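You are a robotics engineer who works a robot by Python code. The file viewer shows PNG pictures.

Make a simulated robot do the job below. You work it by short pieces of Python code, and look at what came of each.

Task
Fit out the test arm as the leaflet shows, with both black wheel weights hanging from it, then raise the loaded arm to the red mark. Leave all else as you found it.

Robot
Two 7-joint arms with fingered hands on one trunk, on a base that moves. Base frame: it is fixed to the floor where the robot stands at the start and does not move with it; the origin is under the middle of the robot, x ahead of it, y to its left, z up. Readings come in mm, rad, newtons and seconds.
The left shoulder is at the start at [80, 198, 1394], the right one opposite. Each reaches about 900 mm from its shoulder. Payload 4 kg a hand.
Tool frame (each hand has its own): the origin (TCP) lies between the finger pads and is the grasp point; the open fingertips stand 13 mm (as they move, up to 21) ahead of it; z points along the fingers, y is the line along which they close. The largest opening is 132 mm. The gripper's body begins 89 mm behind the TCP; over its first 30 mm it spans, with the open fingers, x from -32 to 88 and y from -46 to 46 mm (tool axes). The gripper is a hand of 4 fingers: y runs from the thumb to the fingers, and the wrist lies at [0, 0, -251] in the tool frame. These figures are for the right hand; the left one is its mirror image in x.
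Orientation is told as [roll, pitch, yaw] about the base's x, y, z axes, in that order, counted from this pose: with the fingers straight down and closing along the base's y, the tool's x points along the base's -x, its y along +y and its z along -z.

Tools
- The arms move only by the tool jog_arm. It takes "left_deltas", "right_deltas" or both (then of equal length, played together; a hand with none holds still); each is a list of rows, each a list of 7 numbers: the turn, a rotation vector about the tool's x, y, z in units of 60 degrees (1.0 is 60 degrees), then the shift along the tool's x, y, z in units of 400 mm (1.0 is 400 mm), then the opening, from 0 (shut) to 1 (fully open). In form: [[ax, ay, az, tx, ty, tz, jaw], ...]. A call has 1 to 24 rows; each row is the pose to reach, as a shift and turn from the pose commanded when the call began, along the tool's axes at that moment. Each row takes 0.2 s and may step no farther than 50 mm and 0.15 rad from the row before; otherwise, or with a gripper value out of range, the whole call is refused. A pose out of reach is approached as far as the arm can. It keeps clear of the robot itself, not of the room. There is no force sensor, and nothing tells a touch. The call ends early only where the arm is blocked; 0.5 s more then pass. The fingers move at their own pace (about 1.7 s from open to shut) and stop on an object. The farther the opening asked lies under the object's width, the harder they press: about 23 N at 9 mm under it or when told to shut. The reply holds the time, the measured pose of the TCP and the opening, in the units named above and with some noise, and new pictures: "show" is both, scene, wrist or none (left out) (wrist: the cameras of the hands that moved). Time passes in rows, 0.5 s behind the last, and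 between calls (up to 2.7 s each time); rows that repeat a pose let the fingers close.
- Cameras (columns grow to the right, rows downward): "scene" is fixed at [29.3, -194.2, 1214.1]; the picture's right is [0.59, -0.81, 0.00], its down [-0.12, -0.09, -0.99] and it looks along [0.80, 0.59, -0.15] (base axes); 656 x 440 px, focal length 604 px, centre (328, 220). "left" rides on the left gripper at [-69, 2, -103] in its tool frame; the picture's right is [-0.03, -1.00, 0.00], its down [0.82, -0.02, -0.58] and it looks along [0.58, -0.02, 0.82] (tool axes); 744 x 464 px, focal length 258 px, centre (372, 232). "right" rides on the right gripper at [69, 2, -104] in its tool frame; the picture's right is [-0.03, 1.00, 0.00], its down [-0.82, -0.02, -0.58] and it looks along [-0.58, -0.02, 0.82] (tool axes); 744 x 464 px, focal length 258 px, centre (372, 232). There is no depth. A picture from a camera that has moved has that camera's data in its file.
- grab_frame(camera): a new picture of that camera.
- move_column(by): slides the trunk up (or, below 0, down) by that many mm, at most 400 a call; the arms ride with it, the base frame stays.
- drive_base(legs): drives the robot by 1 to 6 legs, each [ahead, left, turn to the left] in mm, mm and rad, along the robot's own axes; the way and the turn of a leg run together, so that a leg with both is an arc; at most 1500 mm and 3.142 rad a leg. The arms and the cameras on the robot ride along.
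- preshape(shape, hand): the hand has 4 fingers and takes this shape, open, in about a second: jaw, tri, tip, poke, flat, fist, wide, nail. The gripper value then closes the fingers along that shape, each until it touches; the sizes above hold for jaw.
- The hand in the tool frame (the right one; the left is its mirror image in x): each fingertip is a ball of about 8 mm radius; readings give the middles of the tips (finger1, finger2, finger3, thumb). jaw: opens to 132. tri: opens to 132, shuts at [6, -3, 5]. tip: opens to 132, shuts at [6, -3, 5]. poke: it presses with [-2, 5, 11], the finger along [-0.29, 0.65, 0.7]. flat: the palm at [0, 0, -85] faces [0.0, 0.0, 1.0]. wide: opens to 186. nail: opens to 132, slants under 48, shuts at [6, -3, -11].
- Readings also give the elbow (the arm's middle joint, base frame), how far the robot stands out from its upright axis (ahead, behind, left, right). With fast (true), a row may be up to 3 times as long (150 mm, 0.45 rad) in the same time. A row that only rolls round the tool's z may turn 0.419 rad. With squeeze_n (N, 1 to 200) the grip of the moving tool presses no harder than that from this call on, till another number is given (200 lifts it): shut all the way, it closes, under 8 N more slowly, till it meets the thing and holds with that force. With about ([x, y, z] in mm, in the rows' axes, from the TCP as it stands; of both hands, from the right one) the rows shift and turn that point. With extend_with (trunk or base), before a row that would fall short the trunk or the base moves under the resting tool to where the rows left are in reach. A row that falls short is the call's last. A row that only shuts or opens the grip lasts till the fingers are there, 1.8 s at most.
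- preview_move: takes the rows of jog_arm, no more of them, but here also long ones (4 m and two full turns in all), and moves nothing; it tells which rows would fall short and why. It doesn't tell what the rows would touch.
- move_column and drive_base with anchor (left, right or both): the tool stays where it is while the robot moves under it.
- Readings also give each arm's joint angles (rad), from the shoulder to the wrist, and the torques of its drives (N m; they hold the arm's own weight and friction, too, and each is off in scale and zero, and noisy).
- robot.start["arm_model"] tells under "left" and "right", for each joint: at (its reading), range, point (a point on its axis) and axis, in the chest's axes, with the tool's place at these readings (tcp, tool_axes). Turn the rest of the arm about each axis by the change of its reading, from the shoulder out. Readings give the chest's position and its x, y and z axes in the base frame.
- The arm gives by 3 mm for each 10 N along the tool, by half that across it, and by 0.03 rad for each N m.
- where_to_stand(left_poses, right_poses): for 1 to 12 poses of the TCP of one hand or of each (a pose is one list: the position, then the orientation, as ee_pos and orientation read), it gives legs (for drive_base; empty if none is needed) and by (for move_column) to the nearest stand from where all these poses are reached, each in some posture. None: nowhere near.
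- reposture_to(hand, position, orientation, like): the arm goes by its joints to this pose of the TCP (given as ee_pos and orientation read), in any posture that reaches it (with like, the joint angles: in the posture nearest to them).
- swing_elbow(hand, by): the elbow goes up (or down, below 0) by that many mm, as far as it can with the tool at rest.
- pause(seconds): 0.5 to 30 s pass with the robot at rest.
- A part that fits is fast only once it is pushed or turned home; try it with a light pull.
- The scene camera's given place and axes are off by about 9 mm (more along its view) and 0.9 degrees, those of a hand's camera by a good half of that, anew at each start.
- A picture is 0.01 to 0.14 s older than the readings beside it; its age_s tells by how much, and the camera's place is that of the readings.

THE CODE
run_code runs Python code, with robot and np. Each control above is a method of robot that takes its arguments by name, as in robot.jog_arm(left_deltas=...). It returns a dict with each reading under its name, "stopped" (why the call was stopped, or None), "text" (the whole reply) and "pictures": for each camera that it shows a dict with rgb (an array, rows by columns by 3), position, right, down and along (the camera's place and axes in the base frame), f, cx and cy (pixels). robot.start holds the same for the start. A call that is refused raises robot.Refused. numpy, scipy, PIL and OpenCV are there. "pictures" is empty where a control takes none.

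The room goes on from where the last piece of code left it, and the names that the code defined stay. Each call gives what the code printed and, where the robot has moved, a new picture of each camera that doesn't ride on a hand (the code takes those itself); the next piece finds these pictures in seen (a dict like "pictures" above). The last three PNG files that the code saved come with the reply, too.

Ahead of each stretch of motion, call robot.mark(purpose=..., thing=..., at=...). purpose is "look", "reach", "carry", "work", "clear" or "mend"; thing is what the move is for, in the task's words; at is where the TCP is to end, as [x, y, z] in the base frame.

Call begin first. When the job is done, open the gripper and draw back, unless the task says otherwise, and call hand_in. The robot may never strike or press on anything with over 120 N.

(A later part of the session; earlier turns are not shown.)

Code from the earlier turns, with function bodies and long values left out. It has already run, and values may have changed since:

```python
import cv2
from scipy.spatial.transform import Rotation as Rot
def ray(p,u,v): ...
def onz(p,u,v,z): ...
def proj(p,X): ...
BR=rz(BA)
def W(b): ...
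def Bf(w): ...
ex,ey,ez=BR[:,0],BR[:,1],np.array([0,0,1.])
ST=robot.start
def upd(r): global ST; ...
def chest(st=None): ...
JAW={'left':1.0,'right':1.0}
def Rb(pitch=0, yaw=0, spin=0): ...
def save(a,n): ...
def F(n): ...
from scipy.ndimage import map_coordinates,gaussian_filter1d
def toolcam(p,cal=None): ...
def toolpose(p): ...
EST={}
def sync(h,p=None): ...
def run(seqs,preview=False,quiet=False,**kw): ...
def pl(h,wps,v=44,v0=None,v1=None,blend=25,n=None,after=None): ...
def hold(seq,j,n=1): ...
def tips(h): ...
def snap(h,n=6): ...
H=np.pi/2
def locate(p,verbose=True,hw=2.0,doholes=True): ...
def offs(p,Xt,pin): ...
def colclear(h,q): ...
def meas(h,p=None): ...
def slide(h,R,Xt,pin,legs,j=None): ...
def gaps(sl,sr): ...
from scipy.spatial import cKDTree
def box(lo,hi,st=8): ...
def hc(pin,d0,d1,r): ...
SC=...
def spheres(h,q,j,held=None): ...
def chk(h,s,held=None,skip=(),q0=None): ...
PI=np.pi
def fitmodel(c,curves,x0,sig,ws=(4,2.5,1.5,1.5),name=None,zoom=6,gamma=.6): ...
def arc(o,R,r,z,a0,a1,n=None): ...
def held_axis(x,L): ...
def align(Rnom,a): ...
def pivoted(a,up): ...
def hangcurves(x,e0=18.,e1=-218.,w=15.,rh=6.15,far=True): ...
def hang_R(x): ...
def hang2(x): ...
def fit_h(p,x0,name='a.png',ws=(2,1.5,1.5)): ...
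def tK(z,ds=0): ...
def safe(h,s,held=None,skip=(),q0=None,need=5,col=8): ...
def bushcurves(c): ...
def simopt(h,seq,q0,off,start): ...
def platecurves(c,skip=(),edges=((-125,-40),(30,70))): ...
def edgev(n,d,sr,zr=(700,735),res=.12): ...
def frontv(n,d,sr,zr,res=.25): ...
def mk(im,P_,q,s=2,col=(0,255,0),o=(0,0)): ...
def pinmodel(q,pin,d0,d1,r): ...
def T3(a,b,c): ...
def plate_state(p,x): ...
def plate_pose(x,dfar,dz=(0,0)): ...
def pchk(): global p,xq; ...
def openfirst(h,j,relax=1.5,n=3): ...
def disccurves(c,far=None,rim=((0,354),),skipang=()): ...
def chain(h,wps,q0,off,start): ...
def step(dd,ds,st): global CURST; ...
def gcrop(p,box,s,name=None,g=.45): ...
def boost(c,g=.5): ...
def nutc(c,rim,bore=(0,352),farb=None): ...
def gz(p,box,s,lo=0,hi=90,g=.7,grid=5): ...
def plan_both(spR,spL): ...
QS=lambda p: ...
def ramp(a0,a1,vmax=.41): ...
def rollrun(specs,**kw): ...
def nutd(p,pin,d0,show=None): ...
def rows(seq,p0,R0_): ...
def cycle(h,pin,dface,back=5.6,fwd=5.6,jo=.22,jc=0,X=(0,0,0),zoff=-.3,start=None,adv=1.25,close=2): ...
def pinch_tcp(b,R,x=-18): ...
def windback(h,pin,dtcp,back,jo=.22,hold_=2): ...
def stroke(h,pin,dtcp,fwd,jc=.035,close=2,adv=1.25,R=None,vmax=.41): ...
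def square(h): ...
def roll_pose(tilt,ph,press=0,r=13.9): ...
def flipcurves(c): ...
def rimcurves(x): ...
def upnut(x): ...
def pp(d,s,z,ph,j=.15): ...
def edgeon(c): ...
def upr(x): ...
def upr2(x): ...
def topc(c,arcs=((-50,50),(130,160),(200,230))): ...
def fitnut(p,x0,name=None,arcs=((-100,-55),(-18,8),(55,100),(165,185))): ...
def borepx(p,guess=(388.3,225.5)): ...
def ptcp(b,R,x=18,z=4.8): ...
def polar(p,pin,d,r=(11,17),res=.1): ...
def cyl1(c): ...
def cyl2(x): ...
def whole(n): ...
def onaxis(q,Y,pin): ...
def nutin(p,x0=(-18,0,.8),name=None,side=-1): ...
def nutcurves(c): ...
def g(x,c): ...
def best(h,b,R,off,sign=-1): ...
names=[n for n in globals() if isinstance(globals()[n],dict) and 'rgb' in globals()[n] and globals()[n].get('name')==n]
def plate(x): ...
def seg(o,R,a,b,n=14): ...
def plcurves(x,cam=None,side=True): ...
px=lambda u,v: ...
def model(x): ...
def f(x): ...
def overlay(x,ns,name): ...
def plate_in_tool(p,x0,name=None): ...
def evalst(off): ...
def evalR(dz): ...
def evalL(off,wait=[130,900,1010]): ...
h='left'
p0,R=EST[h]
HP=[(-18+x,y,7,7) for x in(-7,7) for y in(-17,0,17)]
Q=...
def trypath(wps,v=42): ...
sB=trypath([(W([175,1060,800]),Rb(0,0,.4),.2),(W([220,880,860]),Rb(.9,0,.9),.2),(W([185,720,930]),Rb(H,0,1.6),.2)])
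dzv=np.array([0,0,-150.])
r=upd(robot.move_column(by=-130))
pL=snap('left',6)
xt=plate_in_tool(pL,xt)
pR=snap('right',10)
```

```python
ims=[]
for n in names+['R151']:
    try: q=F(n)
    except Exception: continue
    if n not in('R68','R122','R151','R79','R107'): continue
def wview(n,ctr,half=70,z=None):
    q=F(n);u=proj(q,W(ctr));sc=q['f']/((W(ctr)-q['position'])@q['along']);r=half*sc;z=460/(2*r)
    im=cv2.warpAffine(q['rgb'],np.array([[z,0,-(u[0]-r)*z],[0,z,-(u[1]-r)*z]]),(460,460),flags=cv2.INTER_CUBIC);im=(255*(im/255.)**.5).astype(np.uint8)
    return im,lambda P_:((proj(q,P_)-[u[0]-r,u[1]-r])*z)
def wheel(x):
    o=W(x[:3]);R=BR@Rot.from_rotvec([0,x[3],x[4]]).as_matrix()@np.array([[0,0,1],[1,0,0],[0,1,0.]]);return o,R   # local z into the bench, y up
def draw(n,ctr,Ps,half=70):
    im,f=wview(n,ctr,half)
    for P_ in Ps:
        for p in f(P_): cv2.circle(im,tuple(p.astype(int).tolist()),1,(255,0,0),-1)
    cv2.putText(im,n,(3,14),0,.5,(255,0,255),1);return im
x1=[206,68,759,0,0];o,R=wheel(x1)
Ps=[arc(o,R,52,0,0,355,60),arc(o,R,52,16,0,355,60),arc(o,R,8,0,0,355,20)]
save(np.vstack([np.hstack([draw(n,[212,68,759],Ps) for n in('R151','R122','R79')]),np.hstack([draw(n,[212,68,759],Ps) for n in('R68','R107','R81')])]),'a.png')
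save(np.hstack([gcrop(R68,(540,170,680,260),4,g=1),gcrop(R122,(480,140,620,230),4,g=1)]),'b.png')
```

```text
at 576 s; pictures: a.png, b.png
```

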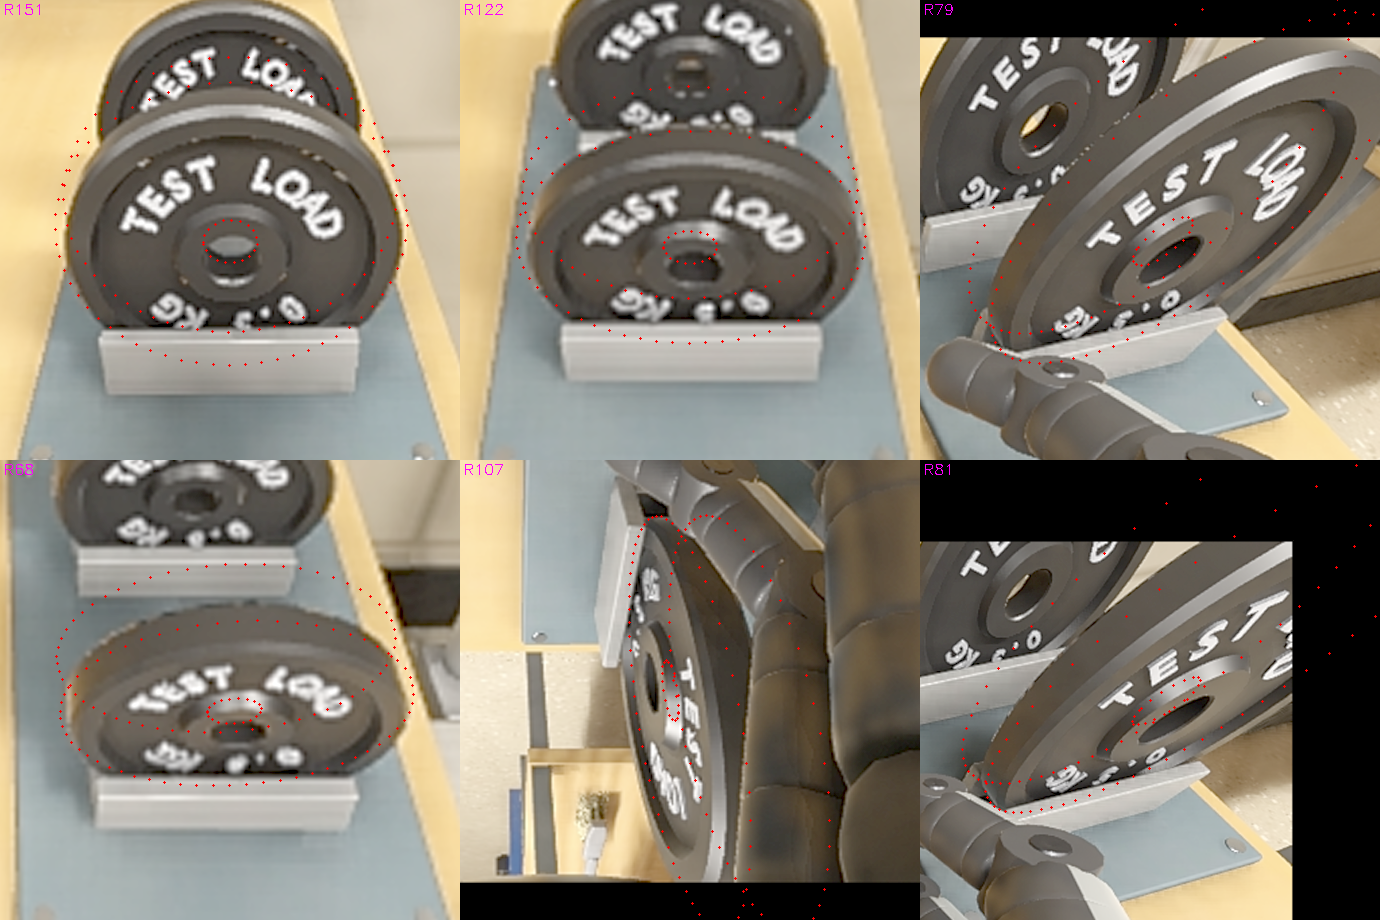

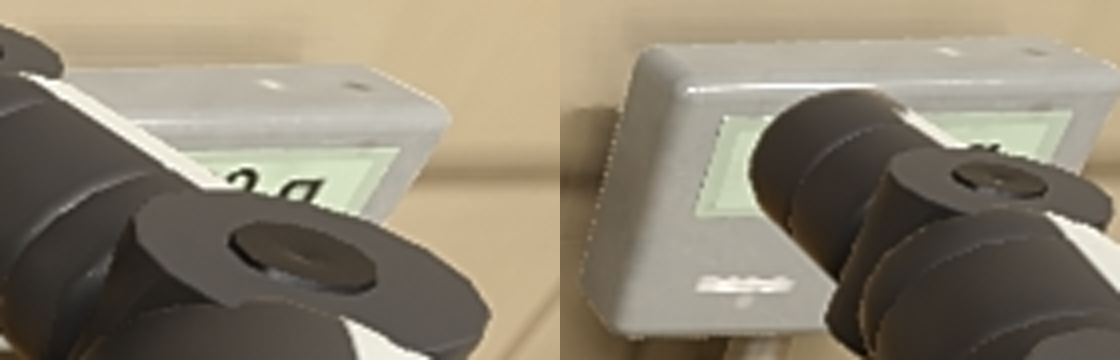

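```python
def frompanel(n,ctr,uv,half=70):
    q=F(n);u=proj(q,W(ctr));sc=q['f']/((W(ctr)-q['position'])@q['along']);r=half*sc;z=460/(2*r);return np.array(uv)/z+u-r
def tri2(obs):
    A=np.zeros((3,3));b=np.zeros(3)
    for n,u in obs: q=F(n);r=ray(q,*u);r=r/np.linalg.norm(r);M=np.eye(3)-np.outer(r,r);A+=M;b+=M@q['position']
    X=np.linalg.solve(A,b);return Bf(X),[round(float(np.linalg.norm(proj(F(n),X)-u)),2) for n,u in obs]
c_=[212,68,759]
print(tri2([(n,frompanel(n,c_,u)) for n,u in [('R151',(232,260)),('R122',(234,268)),('R79',(252,260)),('R68',(238,274)),('R107',(192,228)),('R81',(254,258))]]))
print(tri2([(n,frompanel(n,c_,u)) for n,u in [('R122',(229,78)),('R79',(125,130)),('R68',(199,43)),('R81',(108,135))]]))
def wc(x,r0=50):
    o,R=wheel(np.r_[x[:3],x[3],0]);return o,R
x1=[204,67.5,755.5,0,0];o,R=wheel(x1);o2,R2=wheel([284,67.5,755.5,0,0])
Ps=[arc(o,R,50,1.5,0,355,60),arc(o,R,50,12.5,0,355,60),arc(o,R,8,0,0,355,20),arc(o2,R,50,1.5,0,355,60),arc(o2,R,50,12.5,0,355,60),arc(o2,R,8,0,0,355,20)]
save(np.vstack([np.hstack([draw(n,[212,68,759],Ps) for n in('R151','R122','R79')]),np.hstack([draw(n,[212,68,759],Ps) for n in('R68','R107','R81')])]),'a.png')
pg=[243.3,830.3]
def ringd(d,r,pin): t=np.linspace(0,2*PI,20);return np.array([W([d,pin[0]+r*np.cos(a),pin[1]+r*np.sin(a)]) for a in t])
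Pp=[ringd(247,7,pg),ringd(219,7,pg),ringd(199,5,pg)]
cand=[]
for n in names+['R151','L150','L149']:
    try:q=F(n)
    except Exception: continue
    X=W([220,*pg]);v=X-q['position']
    if v@q['along']>0 and int(''.join(ch for ch in n if ch.isdigit()) or 0)>55:
        u=proj(q,X)
        if 20<u[0]<724 and 20<u[1]<444: cand.append((round(np.linalg.norm(v)),n))
print(sorted(cand))
```

```text
(array([200.562,  67.408, 757.225]), [0.76, 0.36, 0.65, 0.27, 1.5, 1.44])
(array([275.821,  66.485, 756.414]), [0.55, 0.65, 0.4, 0.29])
[(272, 'R151'), (281, 'R57'), (285, 'R66'), (293, 'R61'), (294, 'R64'), (296, 'R60'), (299, 'R59'), (303, 'R58'), (326, 'R68'), (329, 'R122'), (394, 'L105'), (397, 'L103'), (398, 'L104'), (400, 'L78'), (402, 'L102'), (402, 'L99'), (403, 'L82'), (403, 'L87'), (405, 'L76'), (405, 'L77'), (539, 'L127'), (541, 'L121'), (543, 'L128'), (547, 'L116'), (547, 'L120')]
at 576 s; pictures: a.png
```

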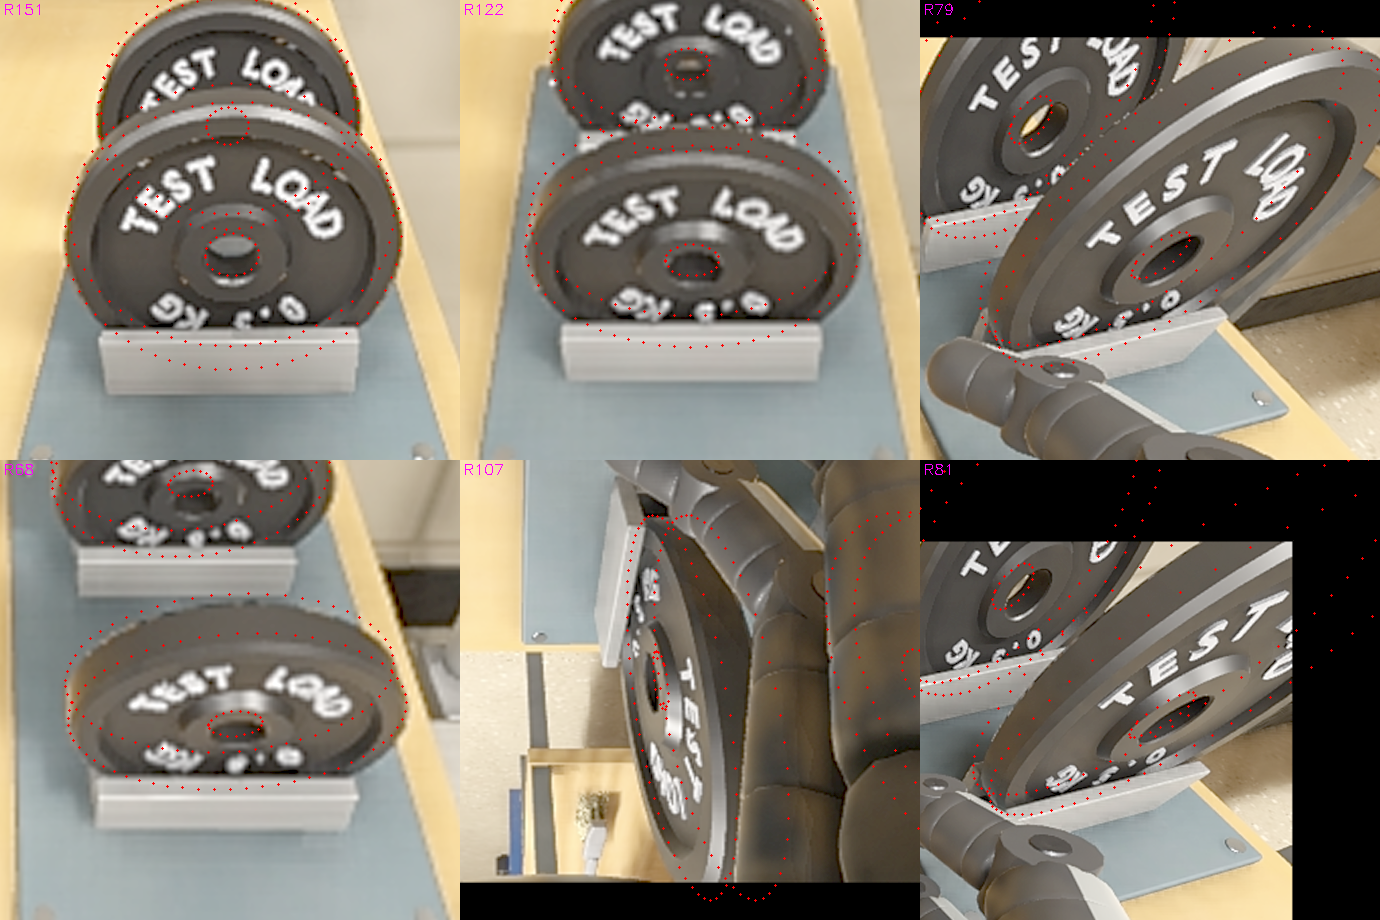

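```python
o,R=wheel([200.8,67.4,756.5,0,0]);o2,R2=wheel([275.8,66.7,756.4,0,0])
Ps=[arc(o,R,49.5,2,0,355,60),arc(o,R,49.5,12,0,355,60),arc(o,R,47.5,0,0,355,60),arc(o,R,8,0,0,355,20),arc(o2,R,49.5,12,0,355,60),arc(o2,R,47.5,0,0,355,60),arc(o2,R,8,0,0,355,20)]
save(np.vstack([np.hstack([draw(n,[212,68,759],Ps) for n in('R151','R122','R79')]),np.hstack([draw(n,[212,68,759],Ps) for n in('R68','R107','R81')])]),'a.png')
save(np.vstack([np.hstack([draw(n,[222,*pg],Pp,36) for n in('R151','R57','R66')]),np.hstack([draw(n,[222,*pg],Pp,36) for n in('R68','L105','L76')])]),'b.png')
```

```text
at 576 s; pictures: a.png, b.png
```

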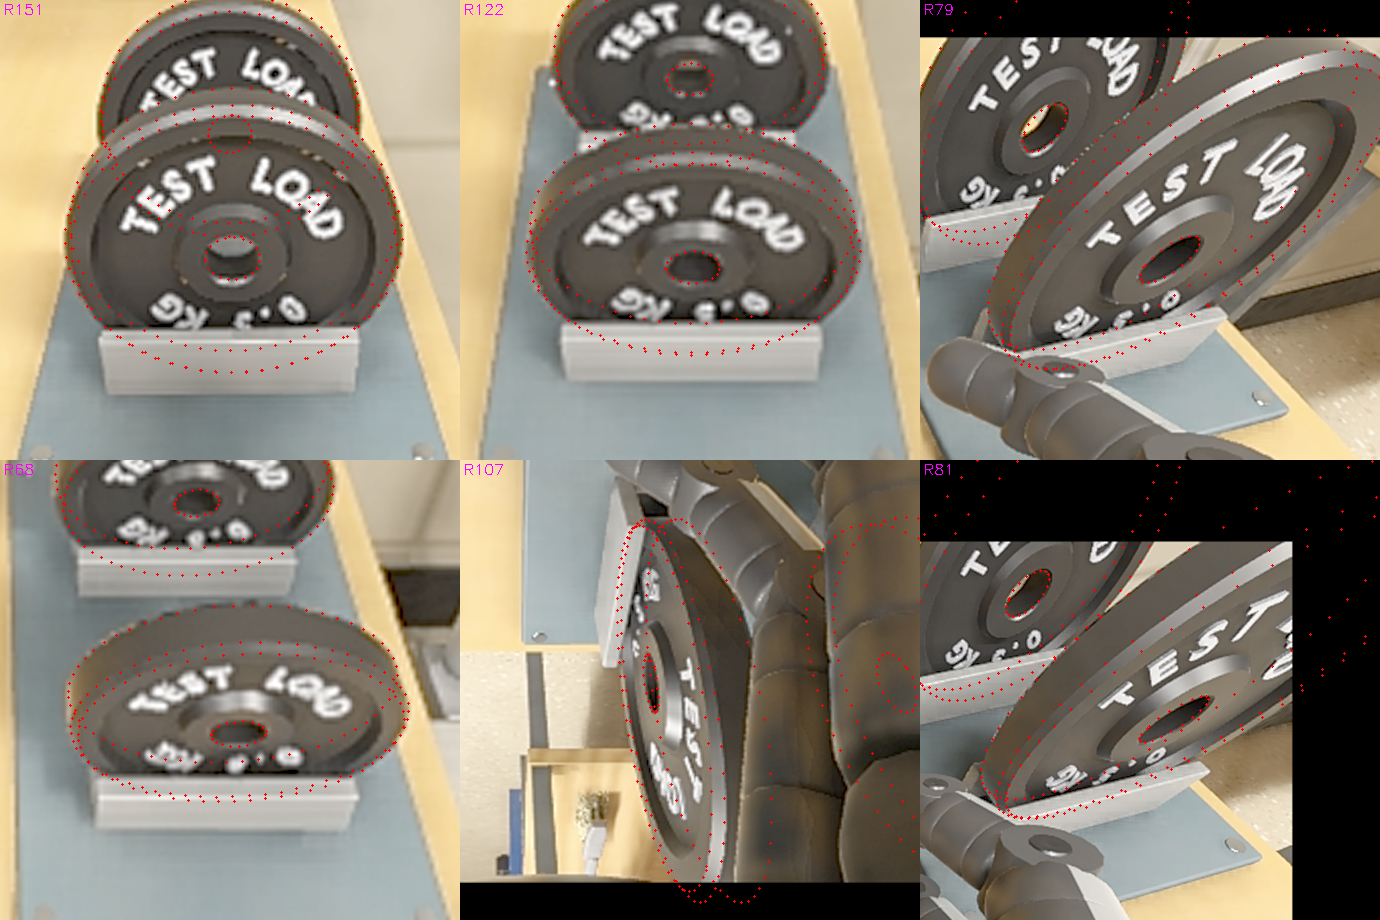

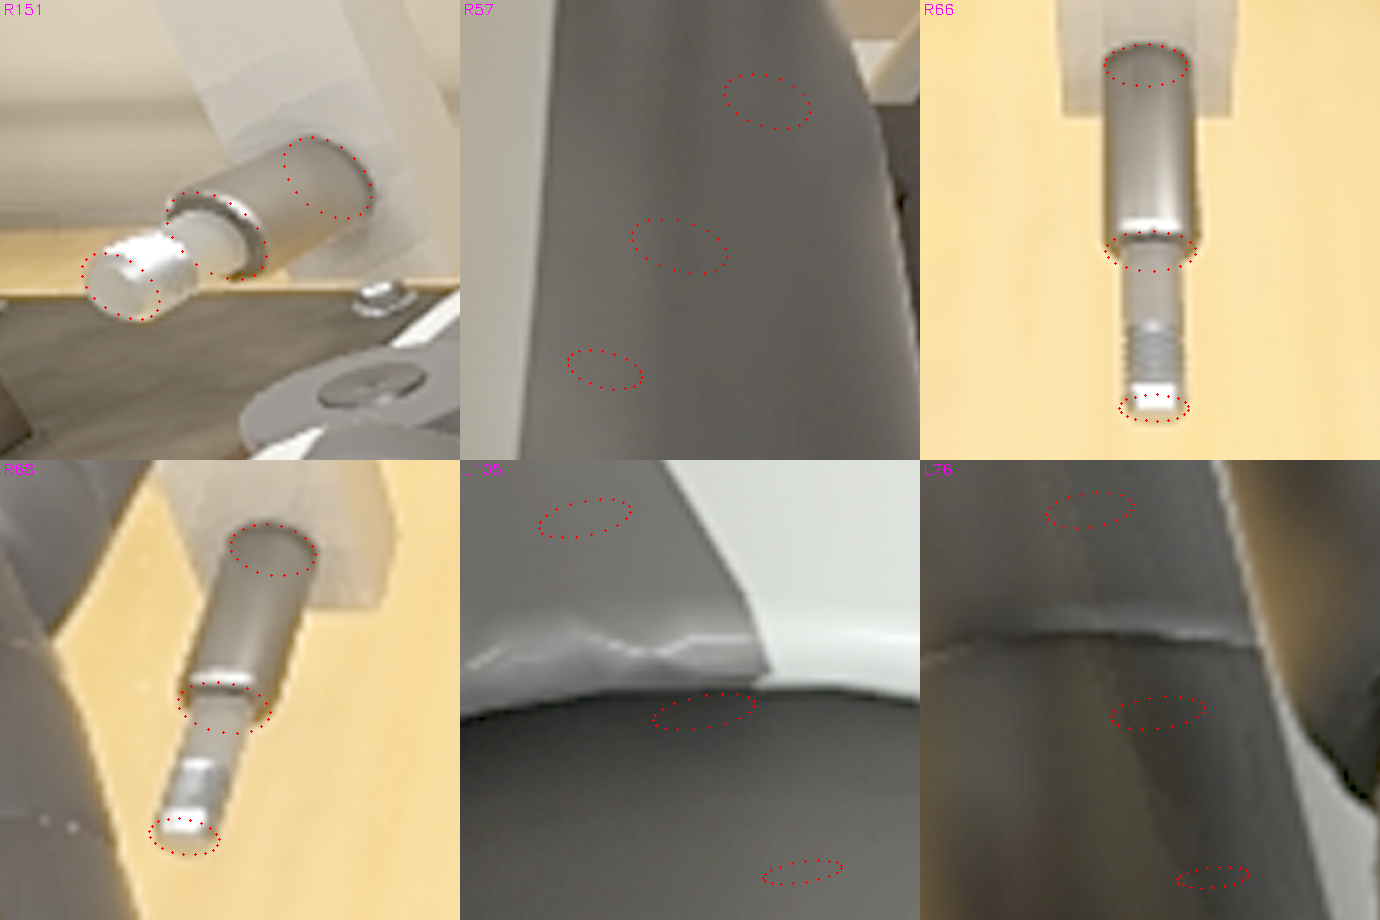

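```python
print('bar top front corners',tri2([('R151',frompanel('R151',c_,(100,334))),('R122',frompanel('R122',c_,(101,333))),('R68',frompanel('R68',c_,(93,335)))]),
 tri2([('R151',frompanel('R151',c_,(359,334))),('R122',frompanel('R122',c_,(362,333))),('R68',frompanel('R68',c_,(358,335))),('R79',frompanel('R79',c_,(306,316)))]))
print('bar foot',Bf(onz(F('R151'),*frompanel('R151',c_,(107,393)),706)).round(1))
del SC['weights']
SC['w1']=hc([67.4,756.5],201,215.5,49.7);SC['w2']=hc([66.7,756.4],276,290.5,49.7)
SC['racks']=np.vstack([box([d,28,706],[d+6,106,728],5) for d in(194,216,269,291)])
h='right';RW1=Rb(H-.08,0,PI)
t1=W([208.5,67.4,756.5])-RW1[:,2]*5
s=pl(h,[(t1-ex*45+[0,0,8],RW1,.9),(t1-ex*28,RW1,.9)],v=24,v1=6);Q=chk(h,s)
s2=pl(h,[(t1,RW1,.88)],v=10,v1=3,after=s);Q=chk(h,s2);gaps([(EST['left'][0],EST['left'][1],.2)],s2)
```

```text
bar top front corners (array([194.628, 108.837, 732.336]), [0.71, 0.71, 1.18]) (array([195.105,  28.835, 730.301]), [0.79, 0.74, 0.37, 1.63])
bar foot [195.2 108.9 706. ]
right check: column 117.0 end q [ 1.15  0.37  0.51  0.7   1.87 -1.38  0.44] margins [0.63 1.39 0.97 0.67 0.92 1.35 2.37] miss 0.0 min|q6| 1.38
  near: {'postN1': (22, 'hand', 5), 'w1': (20, 'finger', 5), 'bench': (15, 'hand', 5)} of 6
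right check: column 117.0 end q [ 1.1   0.44  0.47  0.65  1.85 -1.32  0.4 ] margins [0.63 1.39 0.92 0.62 0.92 1.35 2.37] miss 0.0 min|q6| 1.32
  near: {'postN1': (17, 'hand', 8), 'w1': (11, 'finger', 10), 'bench': (13, 'wrist', 8), 'racks': (21, 'finger', 8)} of 11
left check: column 96.0 end q [-0.8  -0.66  1.05  1.39 -1.12 -0.97  1.52] margins [1.07 0.49 0.6  1.18 1.74 1.89 1.48] miss 0.0 min|q6| 0.97
right check: column 117.0 end q [ 1.1   0.44  0.47  0.65  1.85 -1.32  0.4 ] margins [0.63 1.39 0.92 0.62 0.92 1.35 2.37] miss 0.0 min|q6| 1.32
gaps [305, 306, 308, 310, 312, 312, 313, 314, 315, 315, 316]
at 576 s; pictures: none, as the robot has not moved
```

```python
SC['racks']=np.vstack([box([d,28,706],[d+6,109,731.5],5) for d in(194.5,216,269.5,291)])
safe(h,s2)
run({h:s})
pR=snap('right',8);locate(pR);q=F(pR['name'])
def whc(x,r=49.6,rb=7.9,arcs=((-25,205),)):
    o,R=wheel(x);return [(arc(o,R,rb,0,0,350,30),0)]+[(arc(o,R,r,12,50,130,24),0),(arc(o,R,r,2.5,-22,-5,6),0),(arc(o,R,r,2.5,185,202,6),0)]
xw=fitmodel(q,lambda x:whc(np.r_[x,0,0]),[200.8,67.4,756.5],[1.5,1.5,1],name='a.png',gamma=.5)
save(gcrop(pR,(0,0,744,464),1.8,g=.6),'b.png')
```

```text
right check: column 117.0 end q [ 1.1   0.44  0.47  0.65  1.85 -1.32  0.4 ] margins [0.63 1.39 0.92 0.62 0.92 1.35 2.37] miss 0.0 min|q6| 1.32
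  near: {'postN1': (17, 'hand', 8), 'w1': (11, 'finger', 10), 'bench': (13, 'wrist', 8), 'racks': (18, 'finger', 9)} of 11
right at [174.6  65.6 755.9] err [-0.9 -1.8 -1. ] rot [2. 0. 1.] grip 118.3 q [ 1.16  0.38  0.51  0.7   1.88 -1.39  0.44] t 577.3
pic R152
R152 tracked 6 holes 0 med 0.34 max 0.48 pn [ 0.5 -0.1  0.1] [ 0.7 -0.3 -0.1] []
fit [199.888  67.467 756.603] sd [0.164 0.073 0.061] med 0.24 n 66
at 577 s; pictures: scene, a.png, b.png
```

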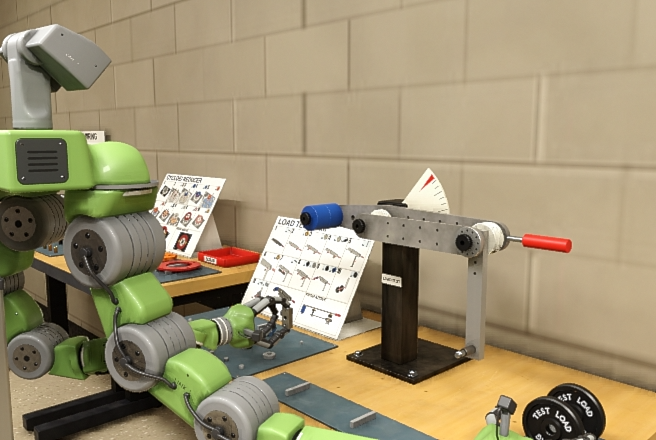

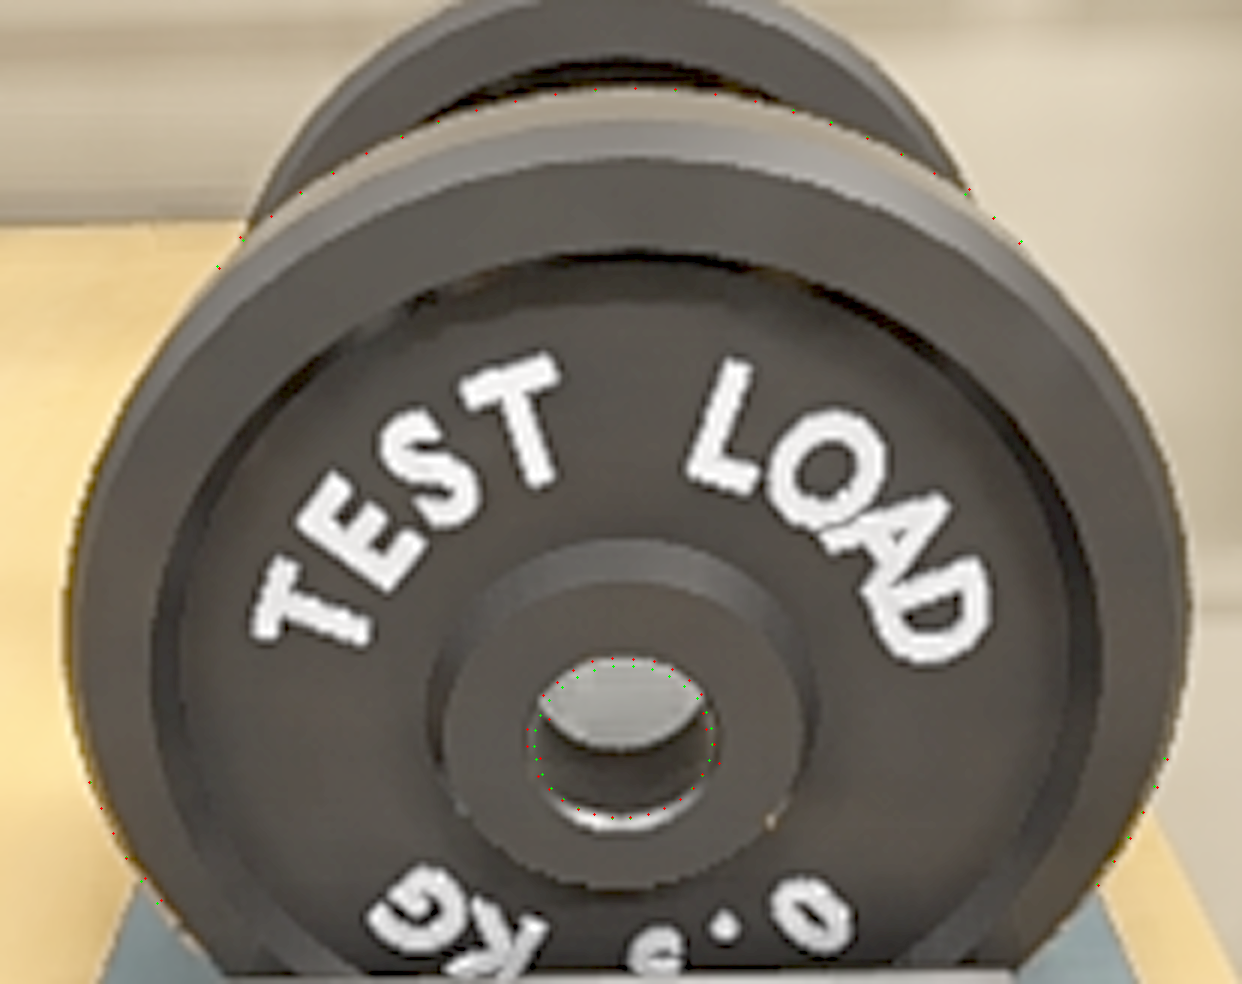

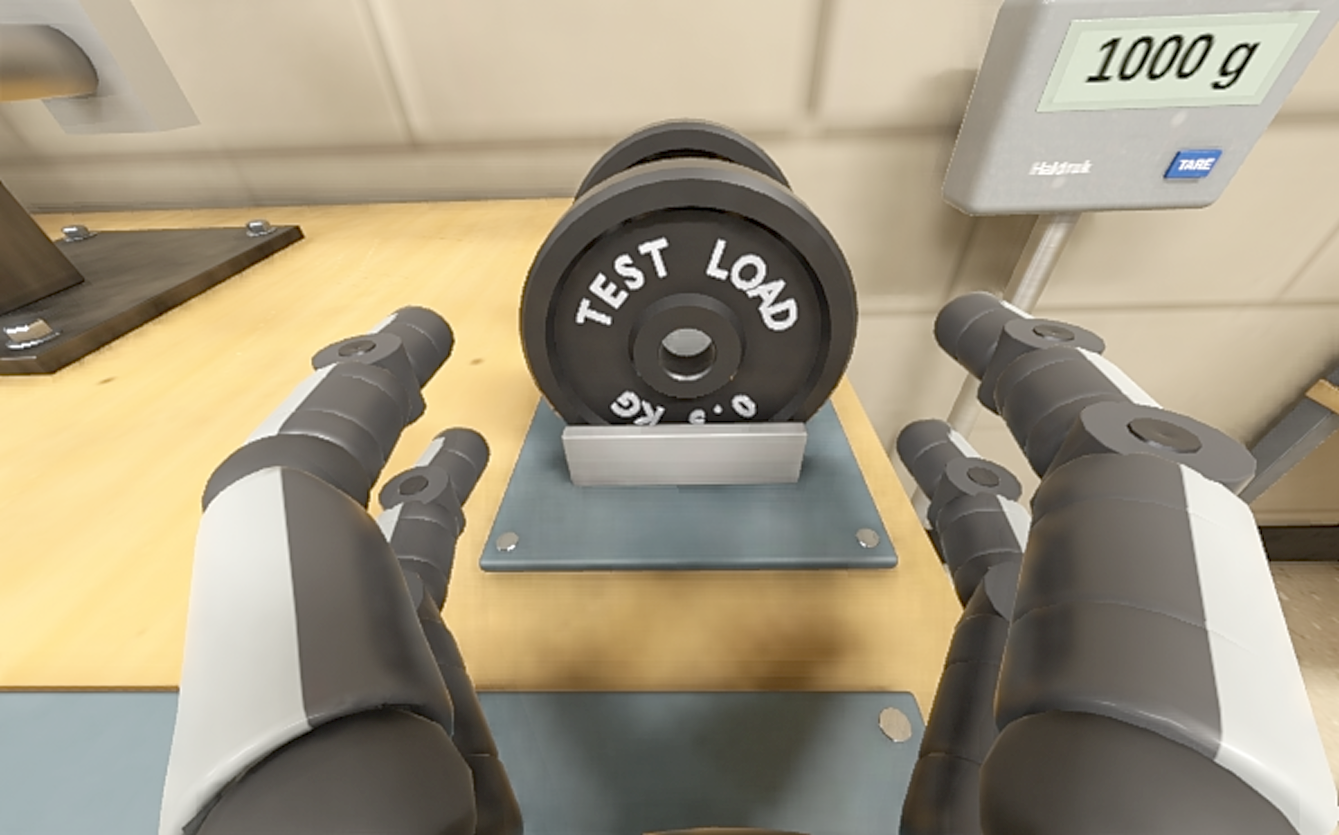

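```python
sync(h,pR)
t1=W([208.0,67.45,756.6])-RW1[:,2]*5
s=pl(h,[(t1,RW1,.86)],v=10,v1=3);s=hold(s,.86);s=hold(s,.72);s=hold(s,0,3)
run({h:s});tips(h)
pR=snap('right',6);locate(pR)
def whtool(x,r=49.6,rb=7.9):
    o=np.array(x[:3]);R=Rot.from_rotvec([x[3],x[4],0]).as_matrix()@np.array([[0,1,0],[-1,0,0],[0,0,1.]])@np.eye(3)
    return o,R
def whtc(x):
    o,R=whtool(x)
    return [(arc(o,R,7.9,0,0,350,30),0),(arc(o,R,49.6,12,55,125,24),0),(arc(o,R,47.2,0,55,125,24),0),(arc(o,R,49.6,2.5,235,305,24),0),(arc(o,R,15.3,0,30,150,12),0)]
t,R=toolpose(pR);oc=R.T@(W([200.2,67.45,756.6])-t);ax=R.T@ex;print(oc.round(2),ax.round(3))
c=toolcam(pR);xw=fitmodel(c,lambda x:whtc(x)[:3],[*oc,0,ax[0]],[2,2,2,.05,.05],name='a.png',gamma=.5)
```

```text
sync right [ 0.3 -0.6 -0.9] [2.9 1.1 1.3]
right at [203.   66.1 756.1] err [-0.  -1.3 -0.9] rot [ 1. -2. -1.] grip 85.4 q [ 1.11  0.44  0.46  0.66  1.86 -1.33  0.4 ] t 580.5
right tips [[17.6, 50.5, 4.4], [-18.5, 49.4, 4.5], [-18.3, -51.8, 4.4], [19.5, -52.4, 5.7]] w 85.4
pic R153
R153 tracked 4 holes 0 med 0.15 max 0.40 pn [1.4 0.2 1.4] [ 0.6  0.4 -0.1] []
[ 0.01 -0.43 -3.23] [0.078 0.    0.997]
fit [-0.43  -0.942 -3.209 -0.006  0.054] sd [0.047 0.069 0.172 0.011 0.004] med 0.25 n 78
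at 581 s; pictures: scene, a.png
```

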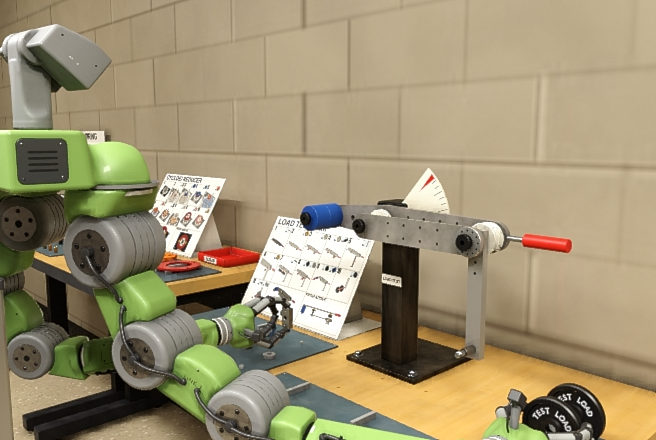

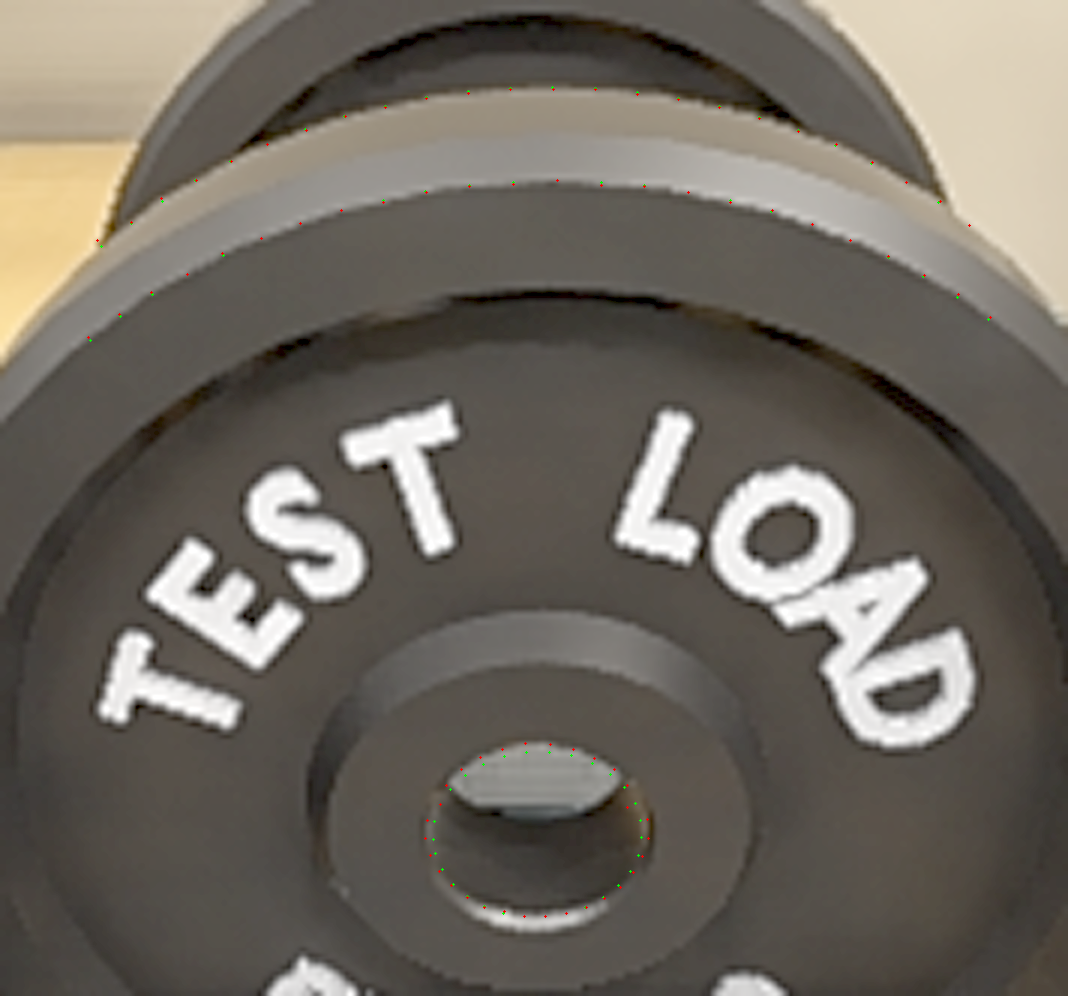

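```python
del SC['w1'];PEG=np.array([243.3,830.3])
print([k for k in SC if 'hang' in k],SC['hangerOn'].min(0).round(),SC['hangerOn'].max(0).round())
HW=[(42*np.cos(a),42*np.sin(a),3.8,8) for a in np.linspace(0,2*PI,25)[:-1]]+[(25*np.cos(a),25*np.sin(a),3.8,8) for a in np.linspace(0,2*PI,13)[:-1]]+[(0,0,3.8,8)]
p0,R=EST[h]
s=pl(h,[(p0+[0,0,36],R,0)],v=9,v0=3,v1=11)
s=pl(h,[(W([196,80,812]),R,0),(W([177,140,828]),R,0),(W([177,225,830.5]),R,0),(W([181,*PEG]),R,0)],v=26,v0=12,v1=5,after=s,blend=15)
Q=safe(h,s,held=HW,skip=('racks','wmat','bench'));chk(h,s[6:],held=HW,q0=Q[5,:7])
robot.mark(purpose='carry',thing='first black wheel weight onto the hanger peg',at=W([236,*PEG]).tolist())
run({h:s});tips(h)
pR=snap('right',8);locate(pR)
c=toolcam(pR);xw=fitmodel(c,lambda x:whtc(x)[:3],xw,[2,2,2,.05,.05],name='a.png',gamma=.5)
save(gcrop(pR,(0,0,744,464),1.8,g=.6),'b.png')
```

```text
['hangerOn'] [199. 228. 811.] [ 263.  258. 1048.]
right check: column 38.0 end q [ 0.94 -0.33  0.95  1.34  1.57 -1.23  0.84] margins [0.77 0.82 0.71 0.63 1.01 1.51 2.16] miss 0.0 min|q6| 1.23
  near: {'postN1': (20, 'hand', 0), 'bench': (4, 'held', 0), 'hangerOn': (6, 'held', 14)} of 15
right check: column 38.0 end q [ 0.94 -0.33  0.95  1.34  1.57 -1.23  0.84] margins [0.77 0.82 0.71 0.79 1.09 1.51 2.16] miss 0.0 min|q6| 1.23
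  near: {'hangerOn': (6, 'held', 8)} of 9
right at [181.8 243.8 829. ] err [ 0.8  0.5 -1.3] rot [-2. -2. -1.] grip 84.7 q [ 0.95 -0.34  0.94  1.35  1.58 -1.24  0.84] t 584.0
right tips [[17.6, 50.5, 4.4], [-18.5, 49.4, 4.5], [-18.3, -51.8, 4.4], [19.5, -52.4, 5.7]] w 84.7
pic R154
R154 tracked 4 holes 0 med 0.10 max 0.12 pn [-0.3  0.6  0.6] [-0.1 -0.  -0.4] []
fit [-0.68  -0.943 -3.095 -0.006  0.038] sd [0.047 0.067 0.176 0.01  0.004] med 0.25 n 78
at 584 s; pictures: scene, a.png, b.png
```

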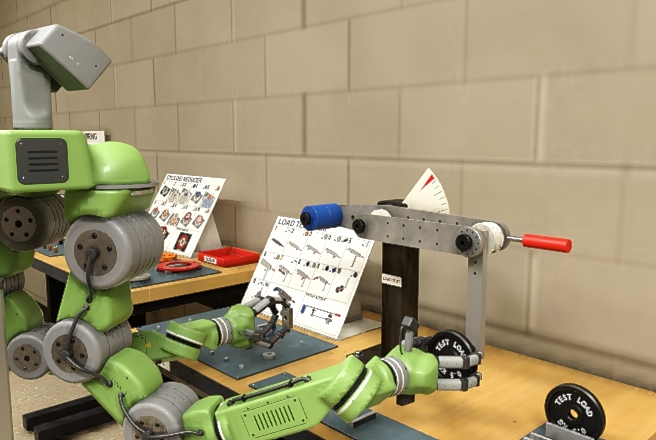

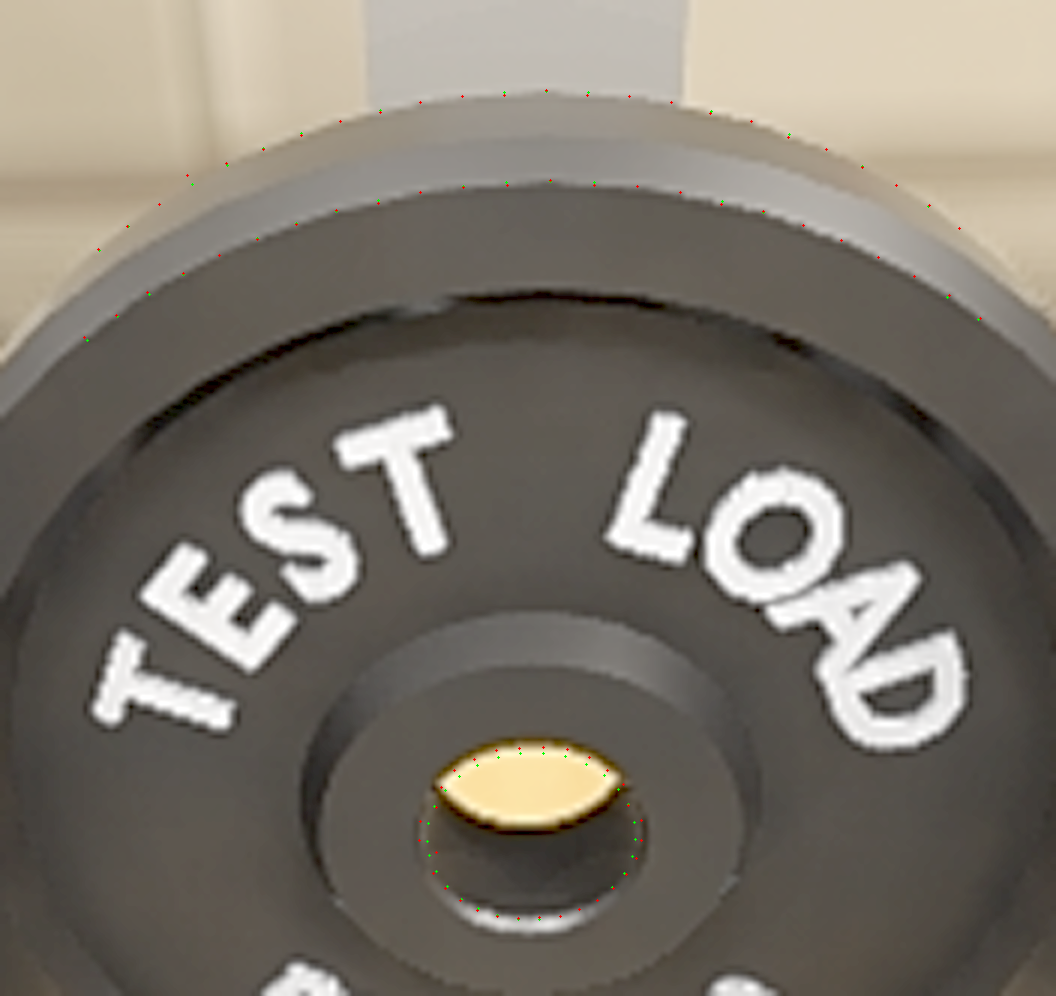

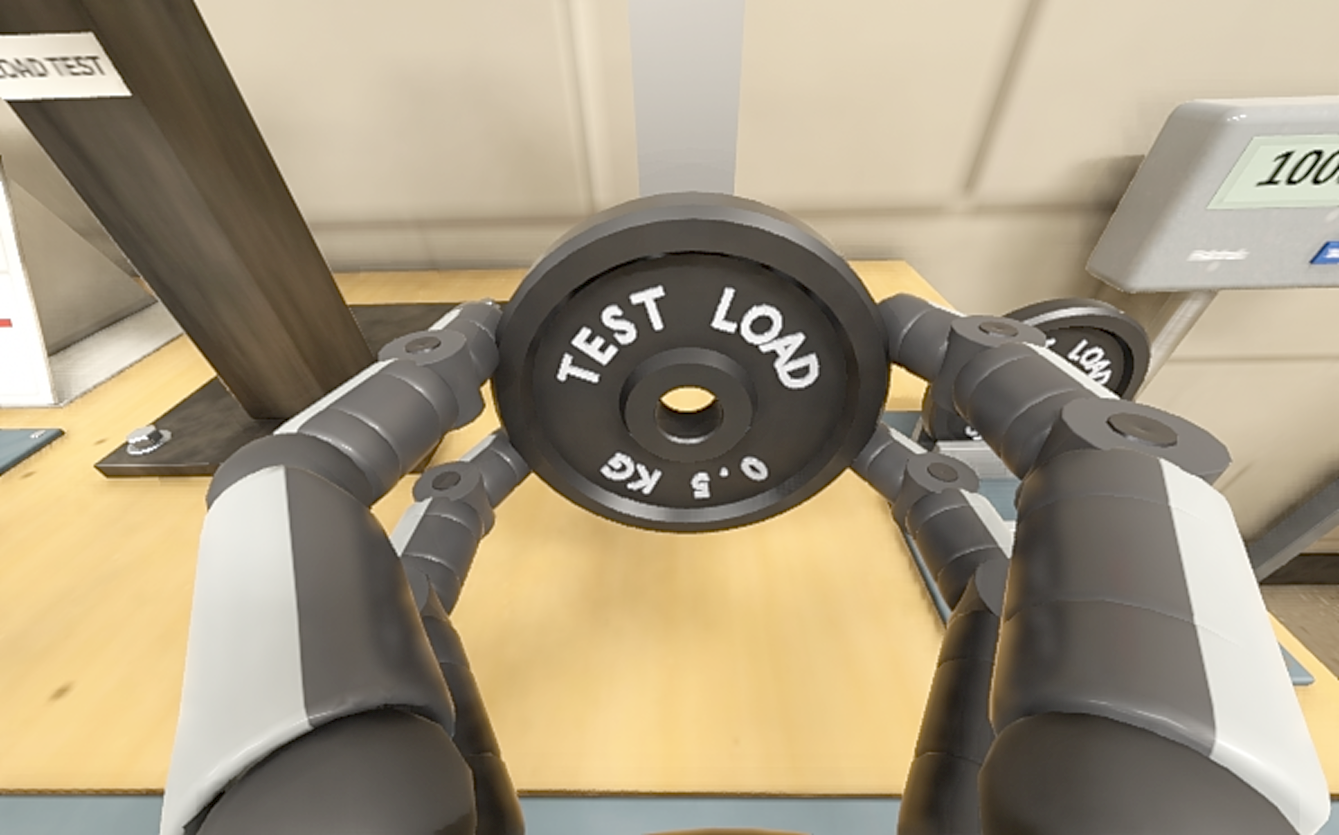

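```python
def whfull(x):
    o,R=whtool(x);r=x[5]
    return [(arc(o,R,x[6],.6,0,350,30),0),(arc(o,R,r,11.8,55,125,24),0),(arc(o,R,r-x[7],0,55,125,24),0),(arc(o,R,r,2.2,235,305,24),0),(arc(o,R,r,2.2,-15,5,6),0),(arc(o,R,r,2.2,175,195,6),0)]
xw=fitmodel(c,whfull,[*xw[:5],49.6,8.,2.3],[2,2,2,.05,.05,.2,.3,.3],name='a.png',gamma=.5)
def hangs(p,rows_=(10,40,70,95)):
    q=F(p['name']);out=[]
    for v in rows_:
        row=q['rgb'][v-2:v+3].astype(float).mean(0);sig=row[:,2]-row[:,0];g=gaussian_filter1d(sig,1,order=1);u0=int(proj(q,W([247,243.3,Bf(onplane_d(q,382,v,247))[2]]))[0])
        lo=u0-50+g[u0-50:u0].argmax();hi=u0+g[u0:u0+50].argmin()
        sub=lambda i,sg:(i+.5*(g[i-1]-g[i+1])/(g[i-1]-2*g[i]+g[i+1]))
        a=Bf(onplane_d(q,sub(lo,1),v,247));b=Bf(onplane_d(q,sub(hi,-1),v,247));out.append([round((a[1]+b[1])/2,1),round(a[1]-b[1],1),round(a[2])])
    print('hanger centre s, width, z',out)
def onplane_d(q,u,v,d):
    r=ray(q,u,v);return q['position']+r*(d-Bf(q['position'])[0])/(r@ex)
hangs(pR)
o,Rw_=whtool(xw);axW=Rw_[:,2];XW=o+axW*10;offs(pR,XW,PEG);print(XW,axW)
```

```text
fit [-0.663 -0.99  -3.4   -0.007  0.055 49.593  8.311  2.193] sd [0.255 0.056 0.384 0.003 0.002 0.193 0.066 0.06 ] med 0.13 n 114
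hanger centre s, width, z [[np.float64(243.7), np.float64(30.0), 906], [np.float64(243.6), np.float64(30.1), 895], [np.float64(243.7), np.float64(30.0), 882], [np.float64(243.6), np.float64(30.0), 870]]
part at [188.67 244.84 828.  ] off pin (s,z) [ 1.54 -2.3 ] axis [ 0.997 -0.001 -0.077]
[-0.109 -0.921  6.584] [0.055 0.007 0.998]
at 584 s; pictures: a.png
```

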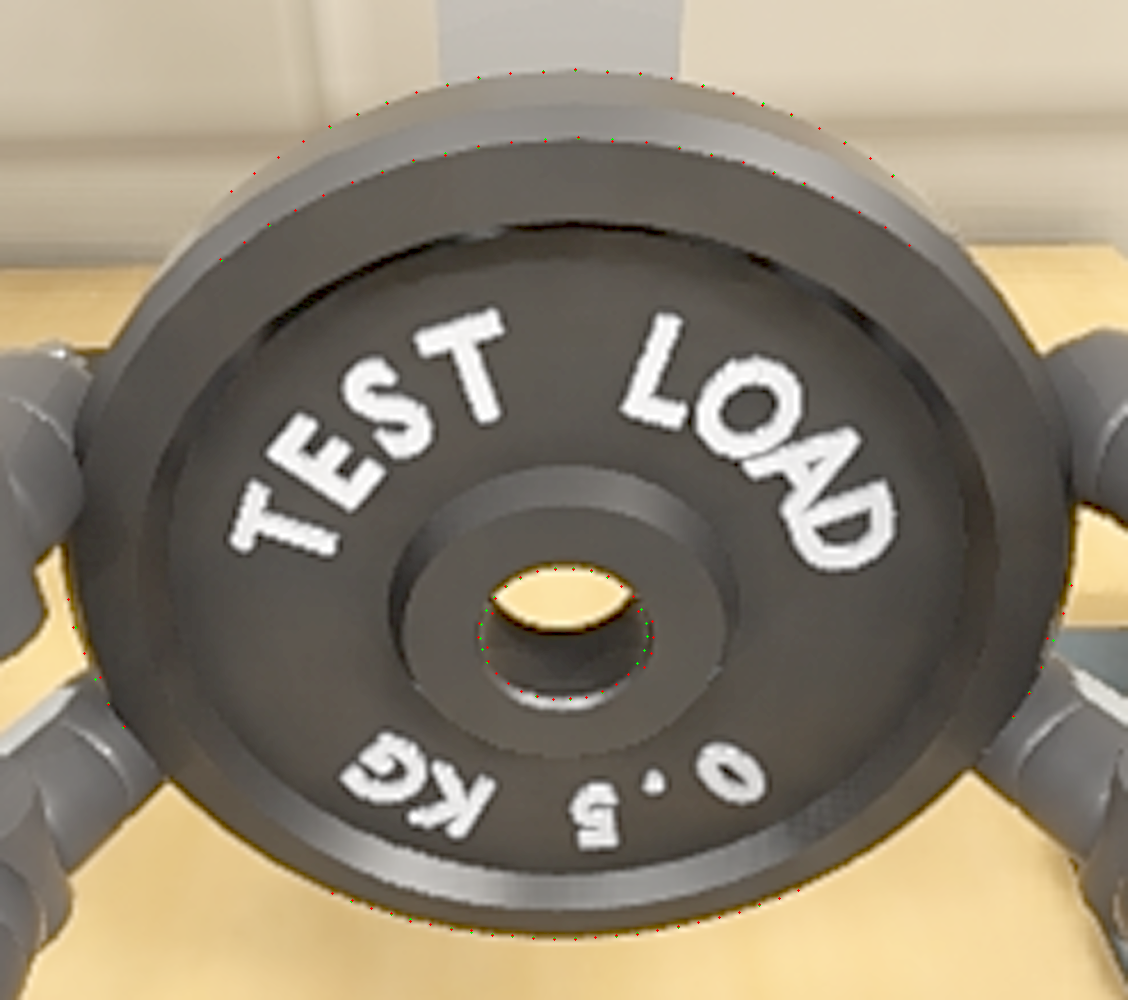

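```python
PEG=np.array([243.55,830.3])
sync(h,pR);RWi=align(RW1,axW)
run({h:slide(h,RWi,XW,PEG,[(186,3,3,3),(203,8,4,4)])})
pR=snap('right',6);locate(pR);b=offs(pR,XW,PEG);hangs(pR,(10,40,70));sync(h,pR)
assert abs(b[1:]-PEG).max()<1.8
run({h:slide(h,RWi,XW,PEG,[(214,3.5,3.5,3.5)])})
e=BR.T@(meas(h)[0]-EST[h][0])
assert e[0]>-2.2
run({h:slide(h,RWi,XW,PEG,[(231,9,5,5),(238.2,3,3,2)])});tips(h)
pR=snap('right',6);locate(pR);b=offs(pR,XW,PEG);hangs(pR,(10,40,70))
c=toolcam(pR);xw_=fitmodel(c,lambda x:whfull(np.r_[x,xw[5:]])[1:],xw[:5],[2,2,2,.05,.05]);t,R=toolpose(pR);print('front face',Bf(t+R@xw_[:3]).round(1))
save(gcrop(pR,(172,0,572,330),3,g=.6),'a.png')
```

```text
sync right [ 1.1  0.6 -1.7] [-1.4 -2.7 -1.1]
right at [203.1 242.3 830.1] err [ 0.1 -0.3 -0.7] rot [-4.  3. -7.] grip 84.6 q [ 0.91 -0.28  0.92  1.31  1.57 -1.18  0.8 ] t 585.9
pic R155
R155 tracked 3 holes 0 med 0.08 max 0.13 pn [-0.2 -0.   0.1] [-0.5  0.1  0.3] []
part at [209.85 243.36 830.11] off pin (s,z) [-0.19 -0.19] axis [ 0.998  0.001 -0.058]
hanger centre s, width, z [[np.float64(243.6), np.float64(29.9), 909], [np.float64(243.6), np.float64(29.9), 899], [np.float64(243.5), np.float64(29.9), 888]]
sync right [ 0.3 -0.1 -0.2] [-3.4  2.1 -5.9]
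right at [213.1 241.8 830.8] err [-0.9 -0.8  0.1] rot [-3.  5.  0.] grip 84.6 q [ 0.89 -0.25  0.91  1.28  1.56 -1.17  0.8 ] t 587.2
right at [237.9 241.7 830.7] err [-0.3 -0.9 -0.1] rot [-2.  5.  1.] grip 84.6 q [ 0.84 -0.19  0.89  1.23  1.52 -1.11  0.79] t 588.9
right tips [[17.6, 50.5, 4.4], [-18.5, 49.4, 4.5], [-18.3, -51.8, 4.4], [19.5, -52.4, 5.7]] w 84.6
pic R156
R156 tracked 1 holes 0 med 0.19 max 0.19 pn [-0.5 -0.1 -0.3] [-0.  -0.4  0.2] []
part at [244.59 243.05 829.97] off pin (s,z) [-0.5  -0.33] axis [ 0.998  0.008 -0.06 ]
hanger centre s, width, z [[np.float64(243.2), np.float64(28.9), 907], [np.float64(243.1), np.float64(28.9), 900], [np.float64(243.1), np.float64(28.7), 891]]
fit [-0.763 -0.992 -3.468 -0.008  0.057] sd [0.039 0.069 0.125 0.003 0.002] med 0.13 n 84
front face [234.5 243.  829.9]
at 589 s; pictures: scene, a.png
```

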